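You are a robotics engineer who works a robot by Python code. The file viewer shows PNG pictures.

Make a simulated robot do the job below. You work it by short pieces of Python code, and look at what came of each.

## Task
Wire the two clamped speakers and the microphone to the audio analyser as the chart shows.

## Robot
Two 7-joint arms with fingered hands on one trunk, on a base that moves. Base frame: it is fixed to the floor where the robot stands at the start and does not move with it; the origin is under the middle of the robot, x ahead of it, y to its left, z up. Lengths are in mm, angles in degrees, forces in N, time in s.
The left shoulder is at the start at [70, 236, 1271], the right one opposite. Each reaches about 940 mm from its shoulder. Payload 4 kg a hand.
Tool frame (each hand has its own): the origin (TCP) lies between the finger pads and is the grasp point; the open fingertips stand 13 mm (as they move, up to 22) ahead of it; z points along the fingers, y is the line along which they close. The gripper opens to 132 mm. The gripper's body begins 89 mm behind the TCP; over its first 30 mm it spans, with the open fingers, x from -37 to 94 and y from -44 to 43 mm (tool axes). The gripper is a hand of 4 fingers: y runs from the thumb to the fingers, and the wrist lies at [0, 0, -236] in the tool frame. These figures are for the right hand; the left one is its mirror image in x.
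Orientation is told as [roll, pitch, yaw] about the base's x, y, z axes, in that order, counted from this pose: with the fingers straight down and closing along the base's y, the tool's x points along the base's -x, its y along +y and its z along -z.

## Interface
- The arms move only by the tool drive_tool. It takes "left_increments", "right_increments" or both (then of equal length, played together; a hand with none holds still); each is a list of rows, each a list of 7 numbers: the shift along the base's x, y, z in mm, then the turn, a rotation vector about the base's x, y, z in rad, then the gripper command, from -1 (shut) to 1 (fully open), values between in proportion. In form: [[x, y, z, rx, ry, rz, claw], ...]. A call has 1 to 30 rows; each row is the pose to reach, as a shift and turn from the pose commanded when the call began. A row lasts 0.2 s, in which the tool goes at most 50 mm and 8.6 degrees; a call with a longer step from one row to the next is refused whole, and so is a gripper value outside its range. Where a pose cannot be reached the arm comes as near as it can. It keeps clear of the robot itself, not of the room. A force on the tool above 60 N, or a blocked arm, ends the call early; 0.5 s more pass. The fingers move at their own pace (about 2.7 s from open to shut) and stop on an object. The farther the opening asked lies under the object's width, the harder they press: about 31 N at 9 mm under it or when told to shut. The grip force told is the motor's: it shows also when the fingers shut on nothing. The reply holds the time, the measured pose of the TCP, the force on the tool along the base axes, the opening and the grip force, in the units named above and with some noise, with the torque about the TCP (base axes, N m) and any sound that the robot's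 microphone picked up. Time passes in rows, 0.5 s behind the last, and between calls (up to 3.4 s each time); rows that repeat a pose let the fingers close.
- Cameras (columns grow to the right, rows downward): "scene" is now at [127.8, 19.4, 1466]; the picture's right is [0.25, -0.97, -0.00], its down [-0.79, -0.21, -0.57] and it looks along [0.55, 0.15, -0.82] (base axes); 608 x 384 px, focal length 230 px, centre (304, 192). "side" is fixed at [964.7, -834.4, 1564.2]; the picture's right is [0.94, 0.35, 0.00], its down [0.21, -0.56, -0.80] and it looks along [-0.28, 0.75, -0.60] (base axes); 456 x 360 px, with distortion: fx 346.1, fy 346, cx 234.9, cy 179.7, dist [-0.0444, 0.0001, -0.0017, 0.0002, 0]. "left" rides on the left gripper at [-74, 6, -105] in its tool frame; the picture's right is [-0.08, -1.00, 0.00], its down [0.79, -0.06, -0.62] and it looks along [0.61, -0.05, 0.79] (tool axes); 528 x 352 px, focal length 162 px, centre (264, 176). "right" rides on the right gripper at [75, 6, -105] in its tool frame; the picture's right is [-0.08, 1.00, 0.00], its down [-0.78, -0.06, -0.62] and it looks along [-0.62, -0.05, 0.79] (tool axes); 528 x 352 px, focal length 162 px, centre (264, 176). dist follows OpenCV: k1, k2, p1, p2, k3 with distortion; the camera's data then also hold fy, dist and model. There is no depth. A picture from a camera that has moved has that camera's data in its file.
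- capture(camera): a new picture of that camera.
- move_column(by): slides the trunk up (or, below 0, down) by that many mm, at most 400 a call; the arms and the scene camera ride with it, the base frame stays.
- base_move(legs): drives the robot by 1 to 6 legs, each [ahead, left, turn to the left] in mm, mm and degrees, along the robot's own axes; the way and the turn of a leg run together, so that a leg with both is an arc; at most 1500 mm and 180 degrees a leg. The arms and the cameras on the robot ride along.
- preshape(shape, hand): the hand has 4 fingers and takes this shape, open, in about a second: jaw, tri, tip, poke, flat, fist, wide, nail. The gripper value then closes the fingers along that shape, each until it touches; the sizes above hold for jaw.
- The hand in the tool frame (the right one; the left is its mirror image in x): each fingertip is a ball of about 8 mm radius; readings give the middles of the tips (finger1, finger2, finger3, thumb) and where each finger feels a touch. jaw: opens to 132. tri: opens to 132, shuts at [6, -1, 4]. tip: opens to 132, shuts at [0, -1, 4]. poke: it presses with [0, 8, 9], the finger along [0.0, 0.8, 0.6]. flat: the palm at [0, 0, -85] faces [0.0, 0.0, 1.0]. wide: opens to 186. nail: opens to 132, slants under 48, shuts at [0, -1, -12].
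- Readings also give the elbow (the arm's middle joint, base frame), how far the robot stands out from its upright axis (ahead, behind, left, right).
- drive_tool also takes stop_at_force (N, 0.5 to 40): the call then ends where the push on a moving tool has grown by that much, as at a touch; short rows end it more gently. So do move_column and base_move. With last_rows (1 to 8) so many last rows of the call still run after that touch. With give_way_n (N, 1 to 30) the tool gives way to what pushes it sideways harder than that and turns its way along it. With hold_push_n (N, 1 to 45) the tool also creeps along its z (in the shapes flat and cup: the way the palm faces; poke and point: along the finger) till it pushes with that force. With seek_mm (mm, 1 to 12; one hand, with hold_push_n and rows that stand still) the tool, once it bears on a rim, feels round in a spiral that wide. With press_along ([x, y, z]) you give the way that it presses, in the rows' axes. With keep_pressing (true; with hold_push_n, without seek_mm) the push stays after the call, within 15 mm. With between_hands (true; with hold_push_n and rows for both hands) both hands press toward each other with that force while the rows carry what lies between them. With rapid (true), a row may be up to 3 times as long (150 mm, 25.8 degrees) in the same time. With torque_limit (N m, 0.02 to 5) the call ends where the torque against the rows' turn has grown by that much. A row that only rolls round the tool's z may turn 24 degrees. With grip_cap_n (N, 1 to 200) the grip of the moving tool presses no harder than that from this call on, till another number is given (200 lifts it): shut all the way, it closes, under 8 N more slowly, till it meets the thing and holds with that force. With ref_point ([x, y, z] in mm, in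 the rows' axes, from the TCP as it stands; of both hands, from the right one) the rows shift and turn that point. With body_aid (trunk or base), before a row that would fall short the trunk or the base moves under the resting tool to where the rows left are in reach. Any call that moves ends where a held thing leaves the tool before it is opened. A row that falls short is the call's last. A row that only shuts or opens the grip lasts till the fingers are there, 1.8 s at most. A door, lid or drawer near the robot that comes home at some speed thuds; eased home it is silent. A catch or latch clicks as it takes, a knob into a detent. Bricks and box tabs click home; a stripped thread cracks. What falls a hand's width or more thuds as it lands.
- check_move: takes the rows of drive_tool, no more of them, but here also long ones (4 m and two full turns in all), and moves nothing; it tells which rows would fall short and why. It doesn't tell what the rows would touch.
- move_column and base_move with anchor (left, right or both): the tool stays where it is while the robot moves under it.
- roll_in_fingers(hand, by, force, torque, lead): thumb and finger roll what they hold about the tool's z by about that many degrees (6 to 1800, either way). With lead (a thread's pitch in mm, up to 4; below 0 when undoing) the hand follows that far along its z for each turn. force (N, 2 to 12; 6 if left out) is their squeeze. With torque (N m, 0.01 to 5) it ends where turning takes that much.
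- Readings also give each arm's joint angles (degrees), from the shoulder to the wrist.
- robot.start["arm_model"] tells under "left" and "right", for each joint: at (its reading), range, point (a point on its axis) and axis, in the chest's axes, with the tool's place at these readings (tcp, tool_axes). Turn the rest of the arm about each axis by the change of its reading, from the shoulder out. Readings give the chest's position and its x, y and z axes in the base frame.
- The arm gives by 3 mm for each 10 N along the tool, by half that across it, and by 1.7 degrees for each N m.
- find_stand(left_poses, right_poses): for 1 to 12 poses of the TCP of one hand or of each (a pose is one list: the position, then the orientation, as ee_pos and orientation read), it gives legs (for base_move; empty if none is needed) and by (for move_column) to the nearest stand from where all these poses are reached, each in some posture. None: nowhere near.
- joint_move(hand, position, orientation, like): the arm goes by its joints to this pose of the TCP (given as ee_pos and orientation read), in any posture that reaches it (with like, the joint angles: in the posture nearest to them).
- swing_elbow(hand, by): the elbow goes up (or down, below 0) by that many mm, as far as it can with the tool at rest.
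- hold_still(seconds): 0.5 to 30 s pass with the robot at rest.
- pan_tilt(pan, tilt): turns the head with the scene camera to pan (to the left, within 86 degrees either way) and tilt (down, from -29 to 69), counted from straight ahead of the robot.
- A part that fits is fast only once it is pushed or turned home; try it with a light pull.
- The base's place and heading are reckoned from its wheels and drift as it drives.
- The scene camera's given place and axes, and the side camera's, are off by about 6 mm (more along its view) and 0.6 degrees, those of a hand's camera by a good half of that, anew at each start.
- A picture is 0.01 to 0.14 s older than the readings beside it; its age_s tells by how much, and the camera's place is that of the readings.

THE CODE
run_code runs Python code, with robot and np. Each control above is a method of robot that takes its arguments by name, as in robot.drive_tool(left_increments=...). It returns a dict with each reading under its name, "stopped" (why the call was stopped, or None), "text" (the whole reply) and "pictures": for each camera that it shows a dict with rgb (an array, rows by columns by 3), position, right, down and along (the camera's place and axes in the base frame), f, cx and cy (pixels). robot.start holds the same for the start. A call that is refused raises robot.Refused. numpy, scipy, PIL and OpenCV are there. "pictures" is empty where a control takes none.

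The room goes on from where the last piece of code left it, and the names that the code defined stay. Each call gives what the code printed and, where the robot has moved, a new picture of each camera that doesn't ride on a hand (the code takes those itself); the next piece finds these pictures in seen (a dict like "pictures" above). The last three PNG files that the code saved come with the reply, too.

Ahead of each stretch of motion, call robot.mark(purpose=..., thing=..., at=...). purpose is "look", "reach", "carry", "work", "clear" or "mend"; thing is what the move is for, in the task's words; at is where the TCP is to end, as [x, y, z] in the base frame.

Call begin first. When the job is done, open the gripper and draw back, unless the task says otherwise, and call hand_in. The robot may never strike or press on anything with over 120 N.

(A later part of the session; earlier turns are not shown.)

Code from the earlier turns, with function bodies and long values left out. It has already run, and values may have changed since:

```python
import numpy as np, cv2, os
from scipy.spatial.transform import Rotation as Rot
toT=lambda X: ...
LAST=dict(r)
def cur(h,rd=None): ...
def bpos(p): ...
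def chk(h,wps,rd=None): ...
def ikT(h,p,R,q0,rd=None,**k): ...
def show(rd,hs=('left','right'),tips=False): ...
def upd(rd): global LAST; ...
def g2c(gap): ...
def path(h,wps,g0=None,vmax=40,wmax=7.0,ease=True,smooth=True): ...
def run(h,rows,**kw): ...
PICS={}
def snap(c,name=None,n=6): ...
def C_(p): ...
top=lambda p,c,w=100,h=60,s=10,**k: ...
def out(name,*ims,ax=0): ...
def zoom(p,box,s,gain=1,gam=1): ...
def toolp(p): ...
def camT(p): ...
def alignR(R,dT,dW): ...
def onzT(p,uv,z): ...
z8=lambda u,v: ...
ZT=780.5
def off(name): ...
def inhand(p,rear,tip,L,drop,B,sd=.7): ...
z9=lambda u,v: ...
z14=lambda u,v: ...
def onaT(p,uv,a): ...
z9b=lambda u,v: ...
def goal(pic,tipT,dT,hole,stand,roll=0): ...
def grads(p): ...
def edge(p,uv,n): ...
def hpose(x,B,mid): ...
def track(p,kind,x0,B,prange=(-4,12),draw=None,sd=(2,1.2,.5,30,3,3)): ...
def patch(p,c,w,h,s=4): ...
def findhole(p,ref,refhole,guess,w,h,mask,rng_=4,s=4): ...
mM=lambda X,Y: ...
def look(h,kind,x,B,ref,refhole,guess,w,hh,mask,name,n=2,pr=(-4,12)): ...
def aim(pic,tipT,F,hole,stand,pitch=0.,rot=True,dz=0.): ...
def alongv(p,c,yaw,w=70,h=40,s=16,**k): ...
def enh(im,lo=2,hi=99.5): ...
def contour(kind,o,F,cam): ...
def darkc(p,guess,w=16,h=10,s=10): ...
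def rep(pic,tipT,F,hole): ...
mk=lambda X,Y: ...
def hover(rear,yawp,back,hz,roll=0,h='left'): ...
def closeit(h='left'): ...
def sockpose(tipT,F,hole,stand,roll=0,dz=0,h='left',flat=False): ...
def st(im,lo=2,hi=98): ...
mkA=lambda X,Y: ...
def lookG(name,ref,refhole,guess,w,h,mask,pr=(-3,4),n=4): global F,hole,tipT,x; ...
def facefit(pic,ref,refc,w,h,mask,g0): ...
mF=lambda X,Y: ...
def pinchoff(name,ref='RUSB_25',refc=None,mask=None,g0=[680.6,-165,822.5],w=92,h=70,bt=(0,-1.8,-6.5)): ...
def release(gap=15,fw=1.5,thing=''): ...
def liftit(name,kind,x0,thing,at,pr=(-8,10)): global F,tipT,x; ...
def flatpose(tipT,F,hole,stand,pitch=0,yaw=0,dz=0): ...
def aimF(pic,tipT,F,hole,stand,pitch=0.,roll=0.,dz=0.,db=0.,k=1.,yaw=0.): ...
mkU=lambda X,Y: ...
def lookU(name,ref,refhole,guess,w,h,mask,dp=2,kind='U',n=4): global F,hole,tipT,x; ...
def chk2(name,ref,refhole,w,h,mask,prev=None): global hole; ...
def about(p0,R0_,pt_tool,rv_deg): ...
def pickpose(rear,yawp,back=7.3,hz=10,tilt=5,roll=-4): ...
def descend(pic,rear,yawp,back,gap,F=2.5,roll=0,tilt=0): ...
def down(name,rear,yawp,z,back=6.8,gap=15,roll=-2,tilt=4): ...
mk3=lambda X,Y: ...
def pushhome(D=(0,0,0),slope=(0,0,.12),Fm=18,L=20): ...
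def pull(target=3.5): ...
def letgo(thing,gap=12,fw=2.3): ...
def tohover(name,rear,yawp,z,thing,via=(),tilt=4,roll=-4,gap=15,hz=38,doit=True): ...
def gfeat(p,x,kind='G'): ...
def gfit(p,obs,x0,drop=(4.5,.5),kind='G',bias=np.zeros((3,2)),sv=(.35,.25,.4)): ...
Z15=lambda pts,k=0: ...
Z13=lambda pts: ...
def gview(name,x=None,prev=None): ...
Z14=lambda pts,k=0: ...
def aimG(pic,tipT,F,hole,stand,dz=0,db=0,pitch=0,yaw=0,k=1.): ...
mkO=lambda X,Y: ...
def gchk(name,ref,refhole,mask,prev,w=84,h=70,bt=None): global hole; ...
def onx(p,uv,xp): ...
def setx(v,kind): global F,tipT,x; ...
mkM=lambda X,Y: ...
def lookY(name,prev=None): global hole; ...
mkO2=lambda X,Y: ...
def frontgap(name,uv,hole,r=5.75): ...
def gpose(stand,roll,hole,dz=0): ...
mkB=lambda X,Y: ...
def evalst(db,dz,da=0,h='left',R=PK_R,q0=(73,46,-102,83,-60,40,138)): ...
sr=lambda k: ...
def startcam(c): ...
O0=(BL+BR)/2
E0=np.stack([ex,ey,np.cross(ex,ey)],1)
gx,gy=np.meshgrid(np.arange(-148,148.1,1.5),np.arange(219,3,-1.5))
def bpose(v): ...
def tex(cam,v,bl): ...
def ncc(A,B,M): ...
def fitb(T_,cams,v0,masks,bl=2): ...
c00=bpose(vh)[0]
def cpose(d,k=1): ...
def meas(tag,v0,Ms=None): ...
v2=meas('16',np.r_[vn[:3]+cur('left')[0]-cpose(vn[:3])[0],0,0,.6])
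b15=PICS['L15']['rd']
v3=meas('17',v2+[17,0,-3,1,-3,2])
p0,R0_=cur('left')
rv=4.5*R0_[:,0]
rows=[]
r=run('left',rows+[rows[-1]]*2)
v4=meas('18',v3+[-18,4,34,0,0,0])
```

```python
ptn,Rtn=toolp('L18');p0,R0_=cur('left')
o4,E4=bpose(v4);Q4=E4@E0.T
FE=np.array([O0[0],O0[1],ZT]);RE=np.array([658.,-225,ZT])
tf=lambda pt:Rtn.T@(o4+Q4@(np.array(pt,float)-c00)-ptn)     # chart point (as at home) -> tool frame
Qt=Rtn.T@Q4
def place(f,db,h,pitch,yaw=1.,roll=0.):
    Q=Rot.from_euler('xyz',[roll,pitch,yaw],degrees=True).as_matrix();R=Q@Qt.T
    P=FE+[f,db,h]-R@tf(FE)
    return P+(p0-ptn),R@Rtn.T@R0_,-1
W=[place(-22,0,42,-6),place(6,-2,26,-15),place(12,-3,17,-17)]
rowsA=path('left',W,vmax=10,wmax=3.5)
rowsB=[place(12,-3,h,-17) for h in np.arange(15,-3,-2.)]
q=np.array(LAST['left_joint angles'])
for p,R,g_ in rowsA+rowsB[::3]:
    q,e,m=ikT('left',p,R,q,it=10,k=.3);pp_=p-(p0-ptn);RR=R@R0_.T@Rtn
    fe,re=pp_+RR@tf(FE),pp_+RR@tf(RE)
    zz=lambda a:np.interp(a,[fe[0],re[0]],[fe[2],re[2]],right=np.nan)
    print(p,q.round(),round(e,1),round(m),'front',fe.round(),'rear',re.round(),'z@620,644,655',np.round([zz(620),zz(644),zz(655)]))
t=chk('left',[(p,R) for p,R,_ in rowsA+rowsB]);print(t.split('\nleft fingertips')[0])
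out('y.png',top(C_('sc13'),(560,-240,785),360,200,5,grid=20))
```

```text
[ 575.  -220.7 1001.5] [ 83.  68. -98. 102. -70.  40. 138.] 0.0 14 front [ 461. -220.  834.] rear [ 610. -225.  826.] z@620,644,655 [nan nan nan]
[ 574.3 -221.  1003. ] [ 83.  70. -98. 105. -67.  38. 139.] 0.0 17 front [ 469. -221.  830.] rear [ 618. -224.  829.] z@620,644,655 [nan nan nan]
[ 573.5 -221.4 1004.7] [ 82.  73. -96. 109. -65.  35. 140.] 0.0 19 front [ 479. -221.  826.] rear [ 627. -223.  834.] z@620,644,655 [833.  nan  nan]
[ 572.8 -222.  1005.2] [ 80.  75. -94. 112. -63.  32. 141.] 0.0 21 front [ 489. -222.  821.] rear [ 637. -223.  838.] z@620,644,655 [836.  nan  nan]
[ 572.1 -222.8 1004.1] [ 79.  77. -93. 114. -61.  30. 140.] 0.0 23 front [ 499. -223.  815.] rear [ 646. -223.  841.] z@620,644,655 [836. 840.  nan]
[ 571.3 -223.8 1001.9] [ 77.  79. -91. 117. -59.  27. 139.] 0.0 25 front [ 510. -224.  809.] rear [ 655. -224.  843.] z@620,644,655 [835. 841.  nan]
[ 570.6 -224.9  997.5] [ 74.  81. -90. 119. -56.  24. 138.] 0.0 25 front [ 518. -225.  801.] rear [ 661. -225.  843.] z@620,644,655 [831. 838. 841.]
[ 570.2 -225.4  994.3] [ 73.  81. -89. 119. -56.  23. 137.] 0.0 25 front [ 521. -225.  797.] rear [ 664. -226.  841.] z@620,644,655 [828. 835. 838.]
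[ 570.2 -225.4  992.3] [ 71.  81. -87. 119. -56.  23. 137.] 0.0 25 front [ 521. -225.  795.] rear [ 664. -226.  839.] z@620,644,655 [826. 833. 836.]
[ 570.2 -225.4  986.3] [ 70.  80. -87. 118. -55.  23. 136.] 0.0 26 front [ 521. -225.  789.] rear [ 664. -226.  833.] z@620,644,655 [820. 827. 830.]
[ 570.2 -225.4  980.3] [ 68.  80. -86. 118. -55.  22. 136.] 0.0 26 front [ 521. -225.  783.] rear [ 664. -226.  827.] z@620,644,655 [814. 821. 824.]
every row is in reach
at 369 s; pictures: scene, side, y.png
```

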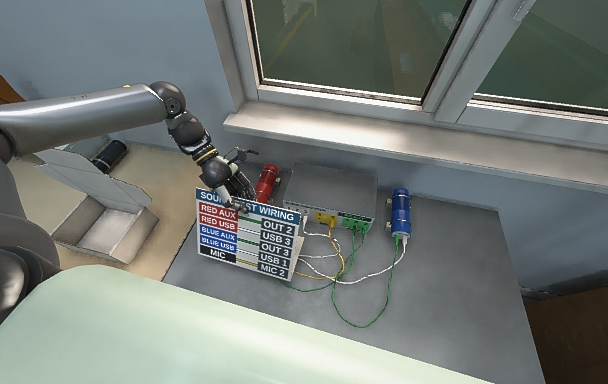

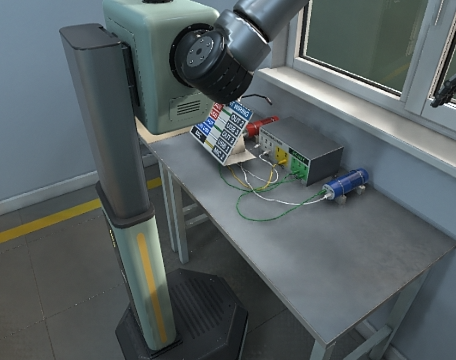

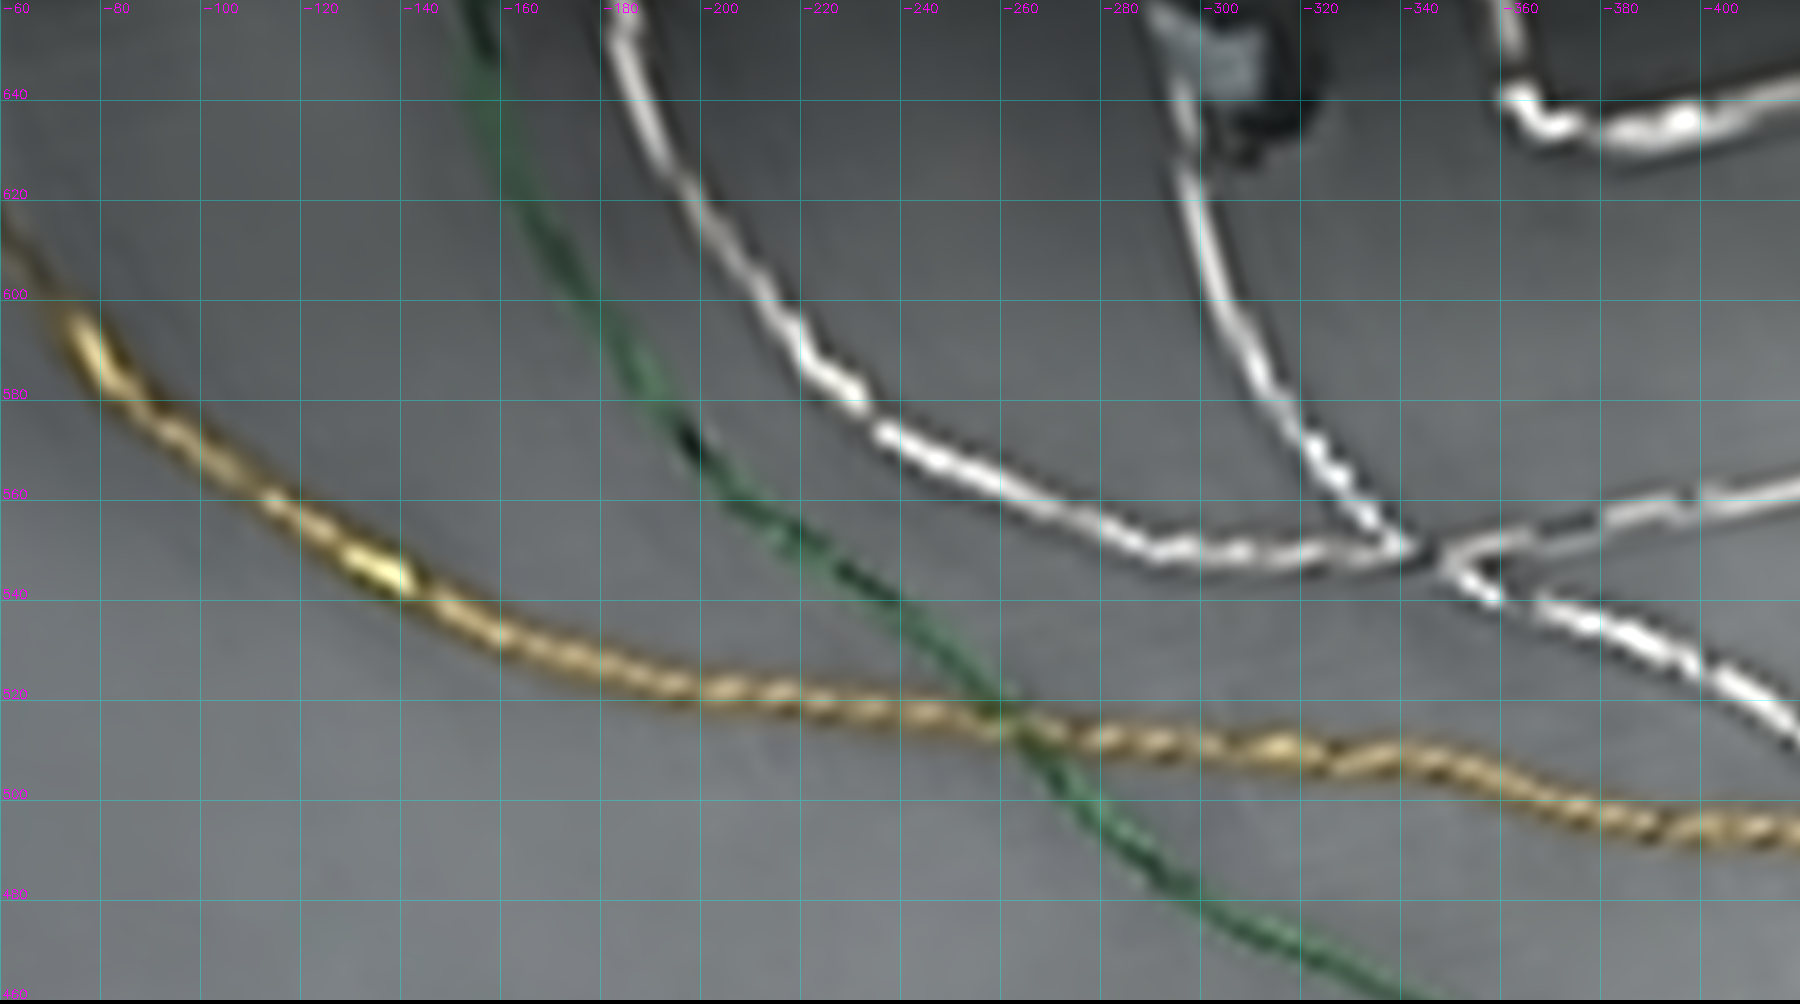

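```python
robot.mark(purpose='carry',thing='chart back to its place',at=bpos(rowsB[4][0]))
r=run('left',rowsA);show(r,['left'],True);print('elbow',toT(np.array(r['left_elbow'])))
Msc2=~((gy>160)&(gx>-110)&(gx<35));Msd2=((gx>-20)&(gy<150))|(gy<50)
v5=meas('19',[-17,-2,28,0,-17,1],[Msc2,Msd2])
out('y.png',top(C_('L19'),(650,-270,835),260,100,7))
```

```text
left t 370.6 pos [ 570.  -224.8  992. ] F [-0.2  0.4 -1.2] M [-0.0, -0.06, -0.03] gap 1.5 ff 30.8 q [77, 81, -93, 120, -55, 23, 137]
  tips [[-23.1, 7.3, 4.6], [0.4, 5.9, 4.3], [22.5, 6.2, 5.3], [0.4, -7.7, 2.1]]
  >> None | left_touch: [[-23.4, 1.0, 4.1], [0.5, 1.4, 4.2], [23.2, 0.5, 4.6], [0.1, -1.9, 3.5]] | left joints allow a turn about the tool's z of: [310.0, -30.0]
elbow [ 343.1  107.5 1317.4]
chart offset [-20.2  -3.8  28.9  -0.8 -16.2   0.5] 0.923
   foot centre [ 5.1 -4.7 38.1] 38.7
   front edge [ 8.5 -5.5 17.2] 20.0
   com [-9.4 -4.2 32.6] 34.2
   board centre [-20.2  -3.8  28.9] 35.5
   top [-49.6  -1.9  41. ] 64.4
at 371 s; pictures: scene, side, l.png, b.png, y.png
```

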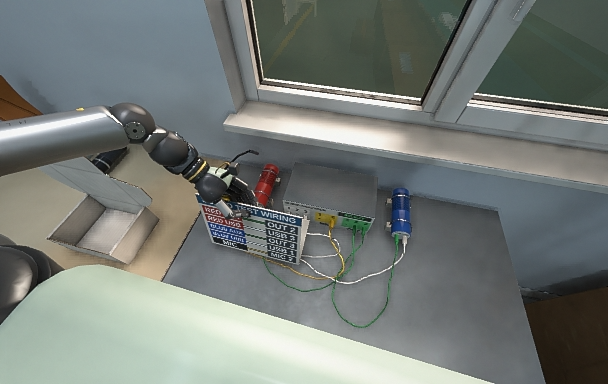

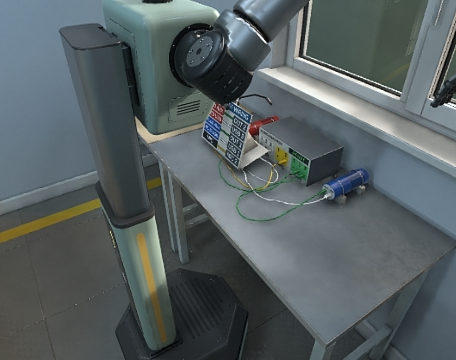

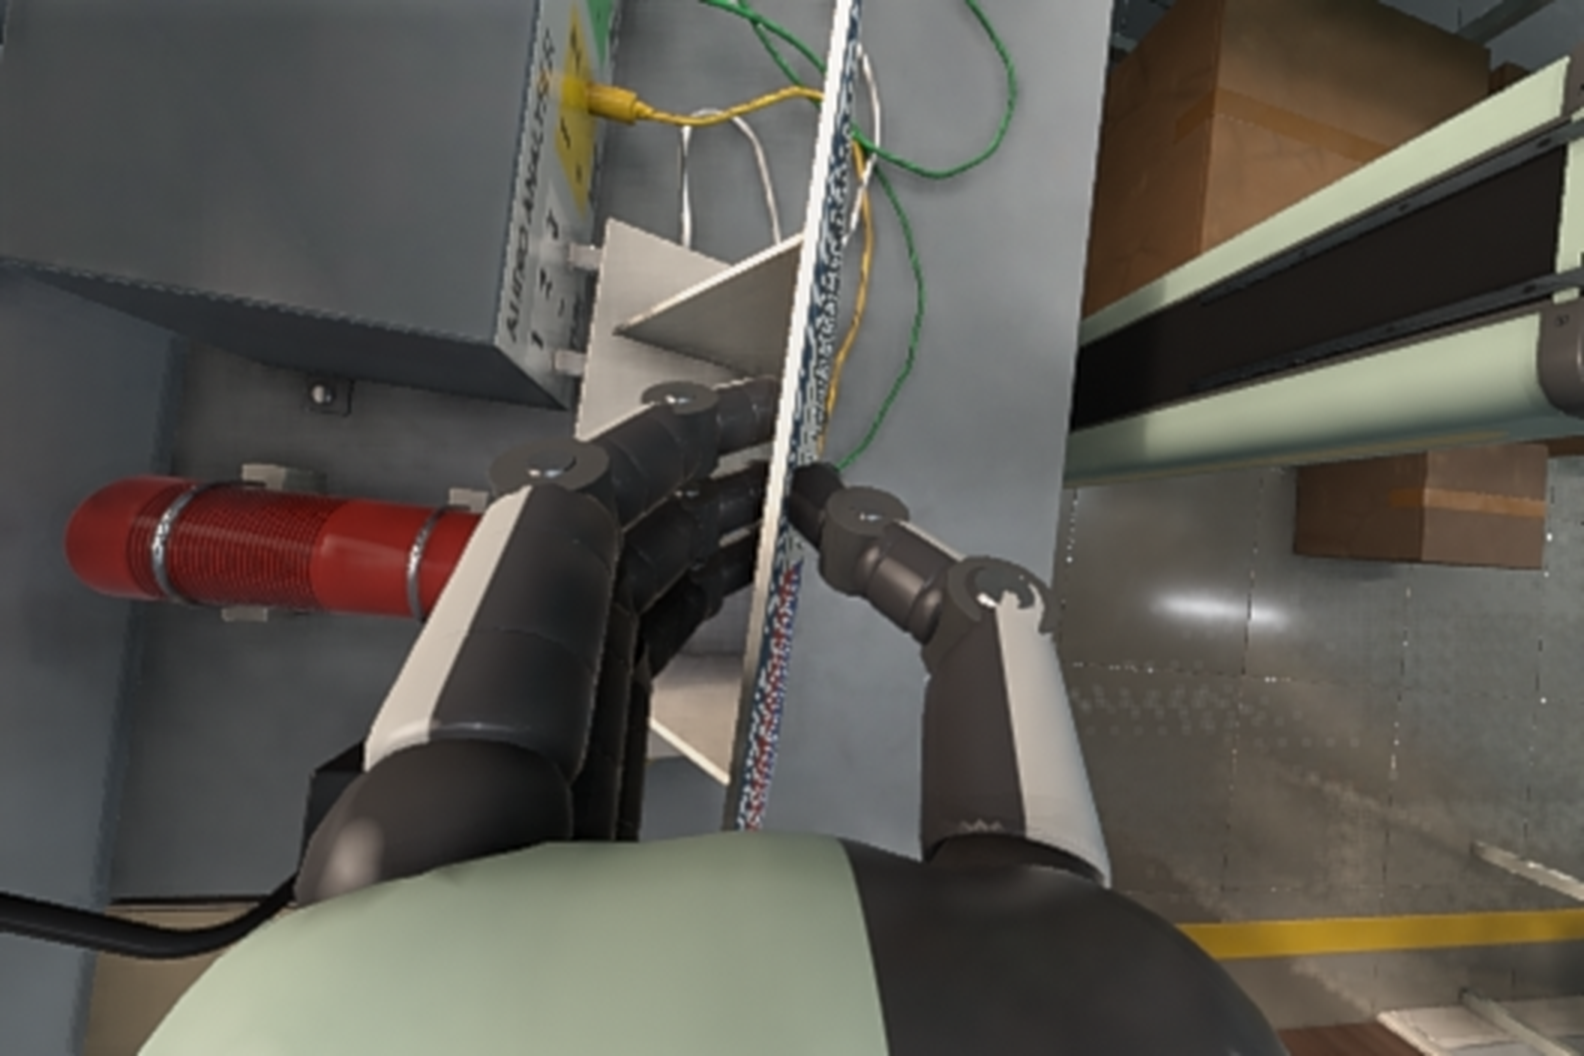

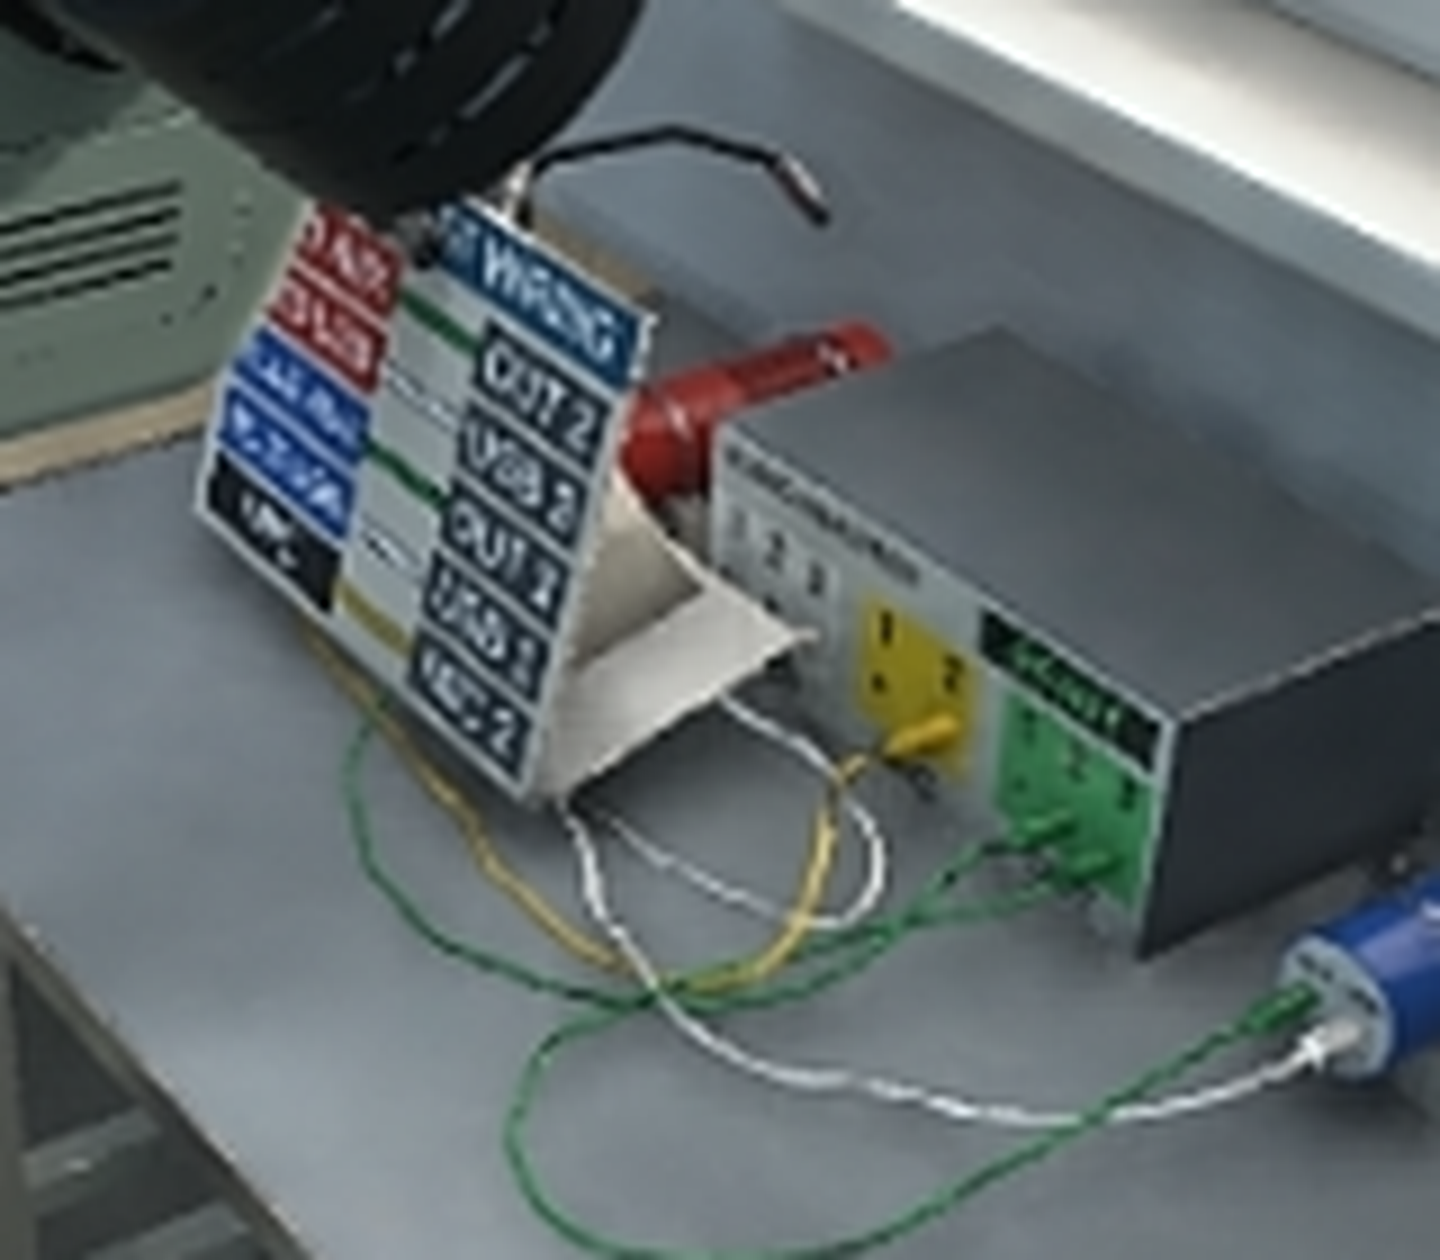

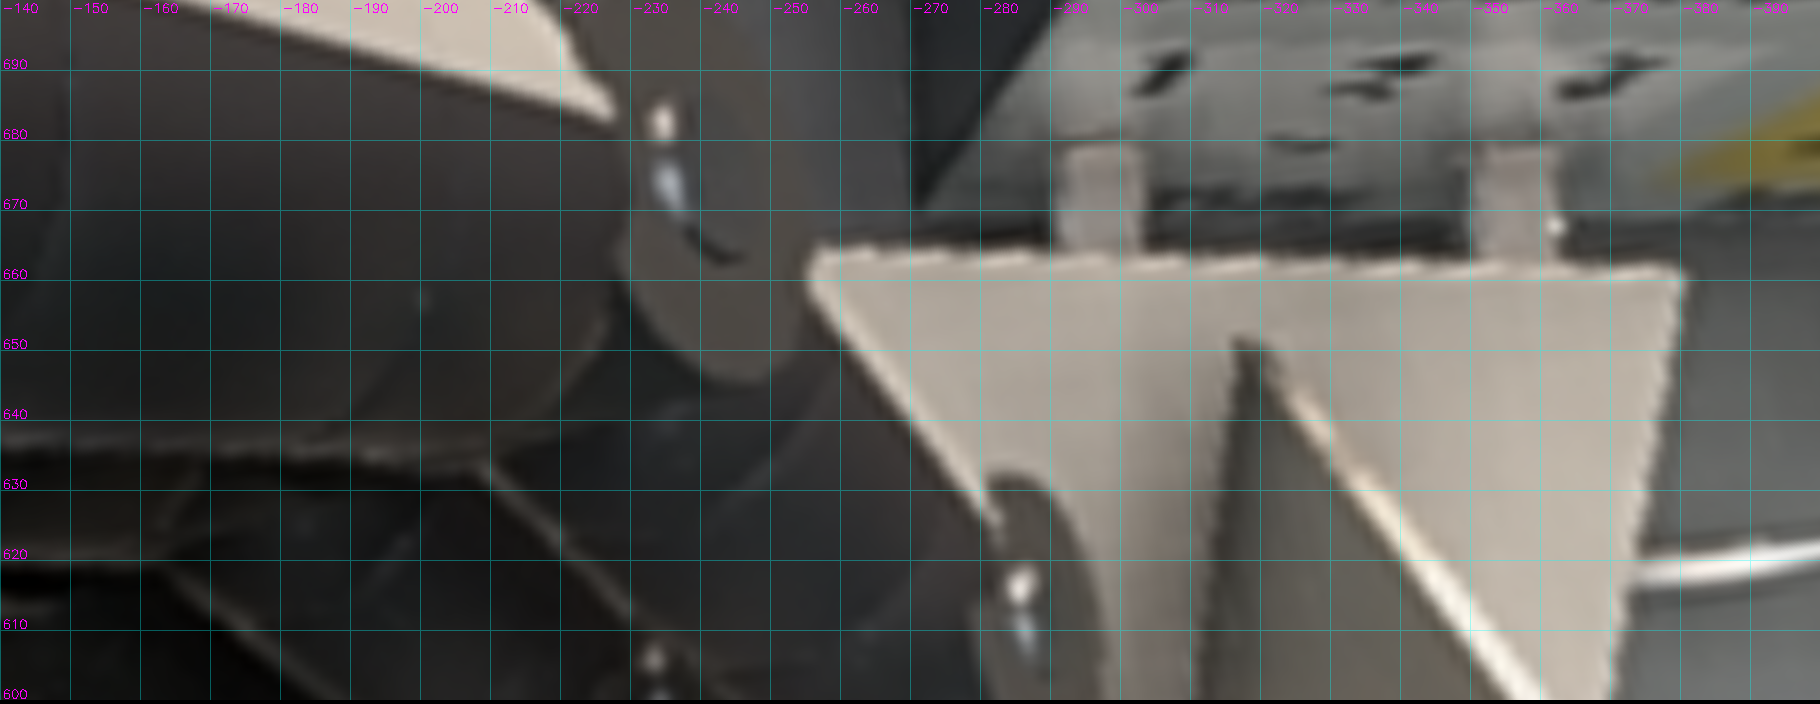

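```python
p0,R0_=cur('left')
rows=[(p0+[min(2,s*.5),min(1.5,s*.4),-s],R0_,-1) for s in np.arange(2.,18.1,1.5)]
r=run('left',rows,stop_at_force=2.2);show(r,['left'],True)
v6=meas('20',v5+[2,1.5,cur('left')[0][2]-p0[2],0,0,0],[Msc2,Msd2])
out('y.png',top(C_('L20'),(650,-320,823),160,70,11))
```

```text
left t 372.3 pos [ 573.2 -224.2  986.9] F [-0.7 -0.3  0.9] M [0.0, 0.03, -0.01] gap 1.3 ff 31.3 q [76, 81, -93, 119, -54, 23, 136]
  tips [[-23.4, 6.6, 3.1], [0.4, 5.9, 4.3], [22.5, 6.2, 5.3], [0.4, -7.7, 2.1]]
  >> stopped in row 6 (left hand): the force on the tool changed by as much as was asked; the commanded pose now lies on the row's line, as far along as the tool got | left_touch: [[-22.9, 1.0, 3.7], [0.2, 0.8, 3.2], [23.3, 0.7, 3.8], [-0.1, -1.7, 3.0]] | left joints allow a turn about the tool's z of: [310.0, -30.0] | stopped in row 6 (left hand): the force on the tool changed by as much as was asked; the commanded pose now lies on the row's line, as far along as the tool got
chart offset [-18.4  -2.6  22.5  -0.8 -16.2   0.4] 0.919
   foot centre [ 6.9 -3.7 31.6] 32.6
   front edge [10.3 -4.4 10.8] 15.5
   com [-7.7 -3.  26.1] 27.4
   board centre [-18.4  -2.6  22.5] 29.2
   top [-48.   -0.7  34.5] 59.1
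at 372 s; pictures: scene, side, l.png, b.png, y.png
```

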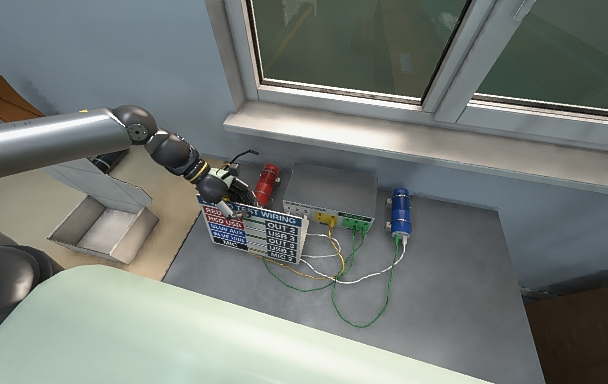

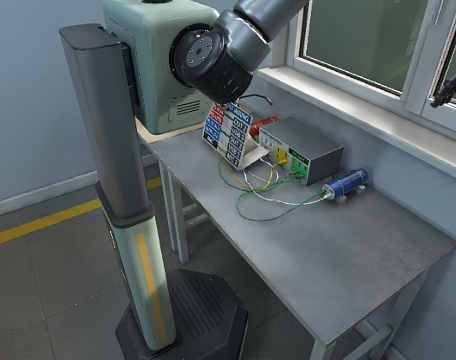

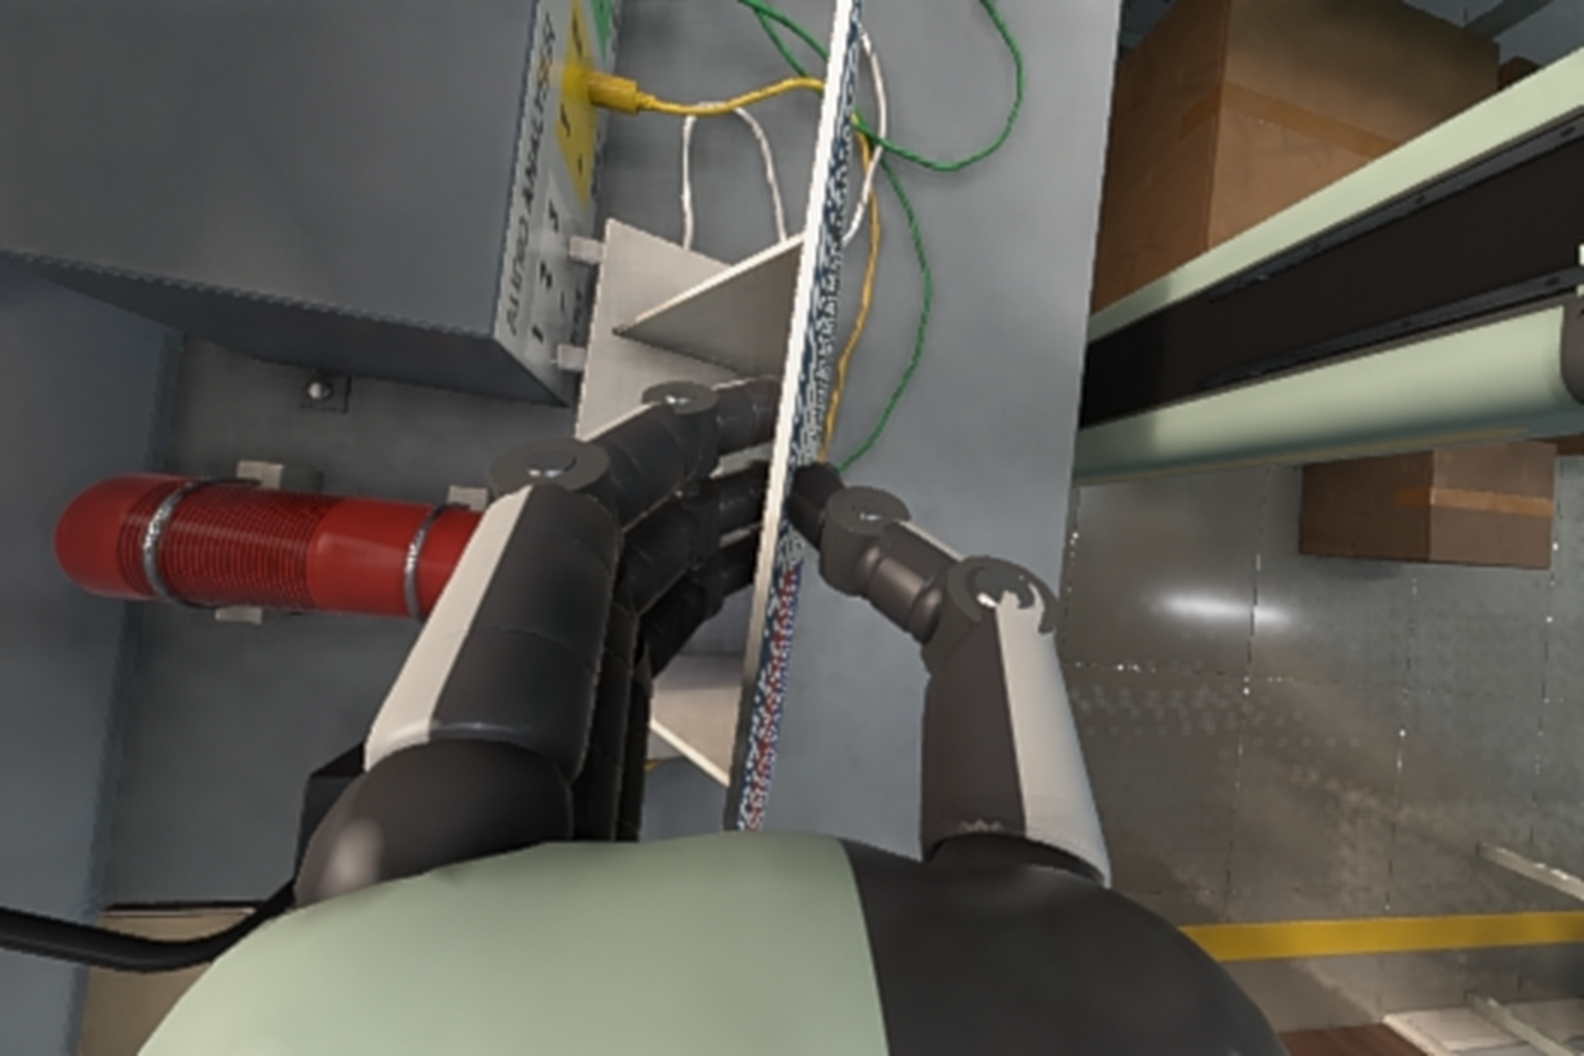

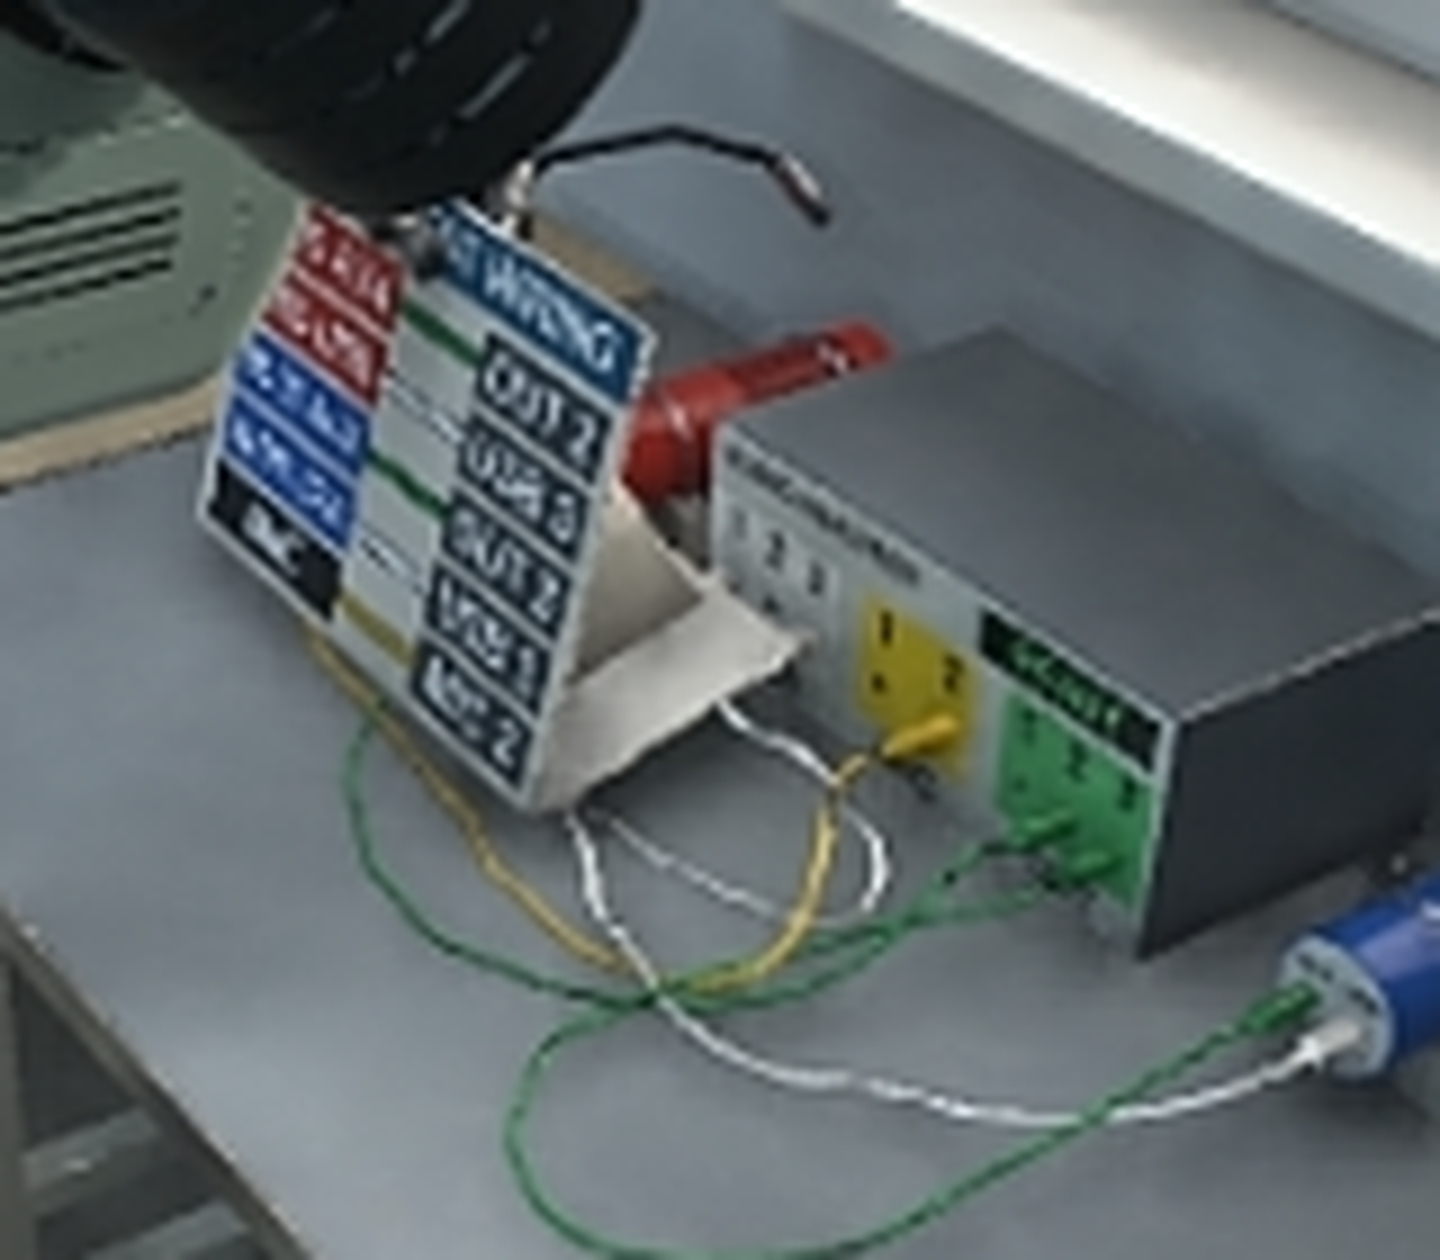

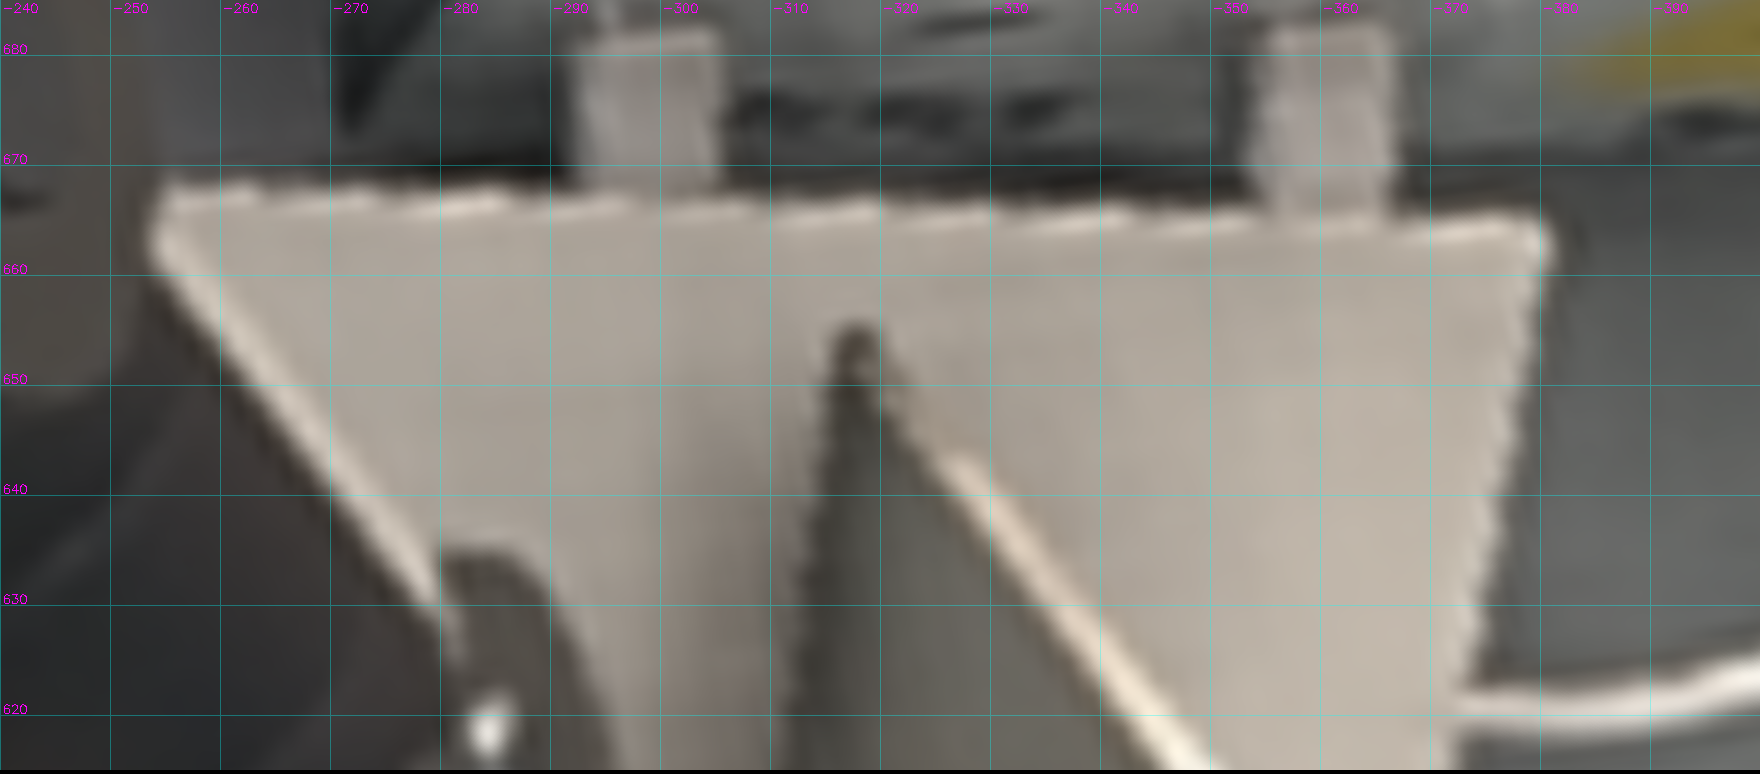

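```python
p0,R0_=cur('left')
robot.mark(purpose='clear',thing='chart',at=bpos(p0+[0,40,80]))
r=run('left',[(p0,R0_,g2c(20))]*4);show(r,['left'],True)
print('mean',toT(np.array(r['left_mean force'])).round(2).tolist())
v7=meas('21',v6,[Msc2,Msd2])
out('y.png',top(C_('L21'),(650,-320,823),160,70,11))
```

```text
left t 374.2 pos [ 573.2 -224.2  987. ] F [ 0.3 -0.4 -0.3] M [0.05, -0.02, 0.01] gap 21.5 ff 0.1 q [76, 81, -93, 119, -54, 23, 137]
  tips [[-23.5, 17.7, 4.5], [-0.2, 17.1, 5.2], [23.1, 18.3, 6.3], [-0.2, -20.0, 3.3]]
  >> None | left_mean force: [-0.16, -0.27, -0.04] | right_mean force: [-0.07, -0.08, 0.05] | left joints allow a turn about the tool's z of: [310.0, -30.0]
mean [-0.31, -0.04, -0.04]
chart offset [-23.2  -1.9  17.9  -1.3 -19.2   0. ] 0.904
   foot centre [ 6.5 -3.8 29.4] 30.4
   front edge [11.1 -4.2  4.9] 12.8
   com [-10.6  -2.7  22.5] 25.0
   board centre [-23.2  -1.9  17.9] 29.3
   top [-58.3   0.5  31.2] 66.2
at 374 s; pictures: scene, side, l.png, b.png, y.png
```

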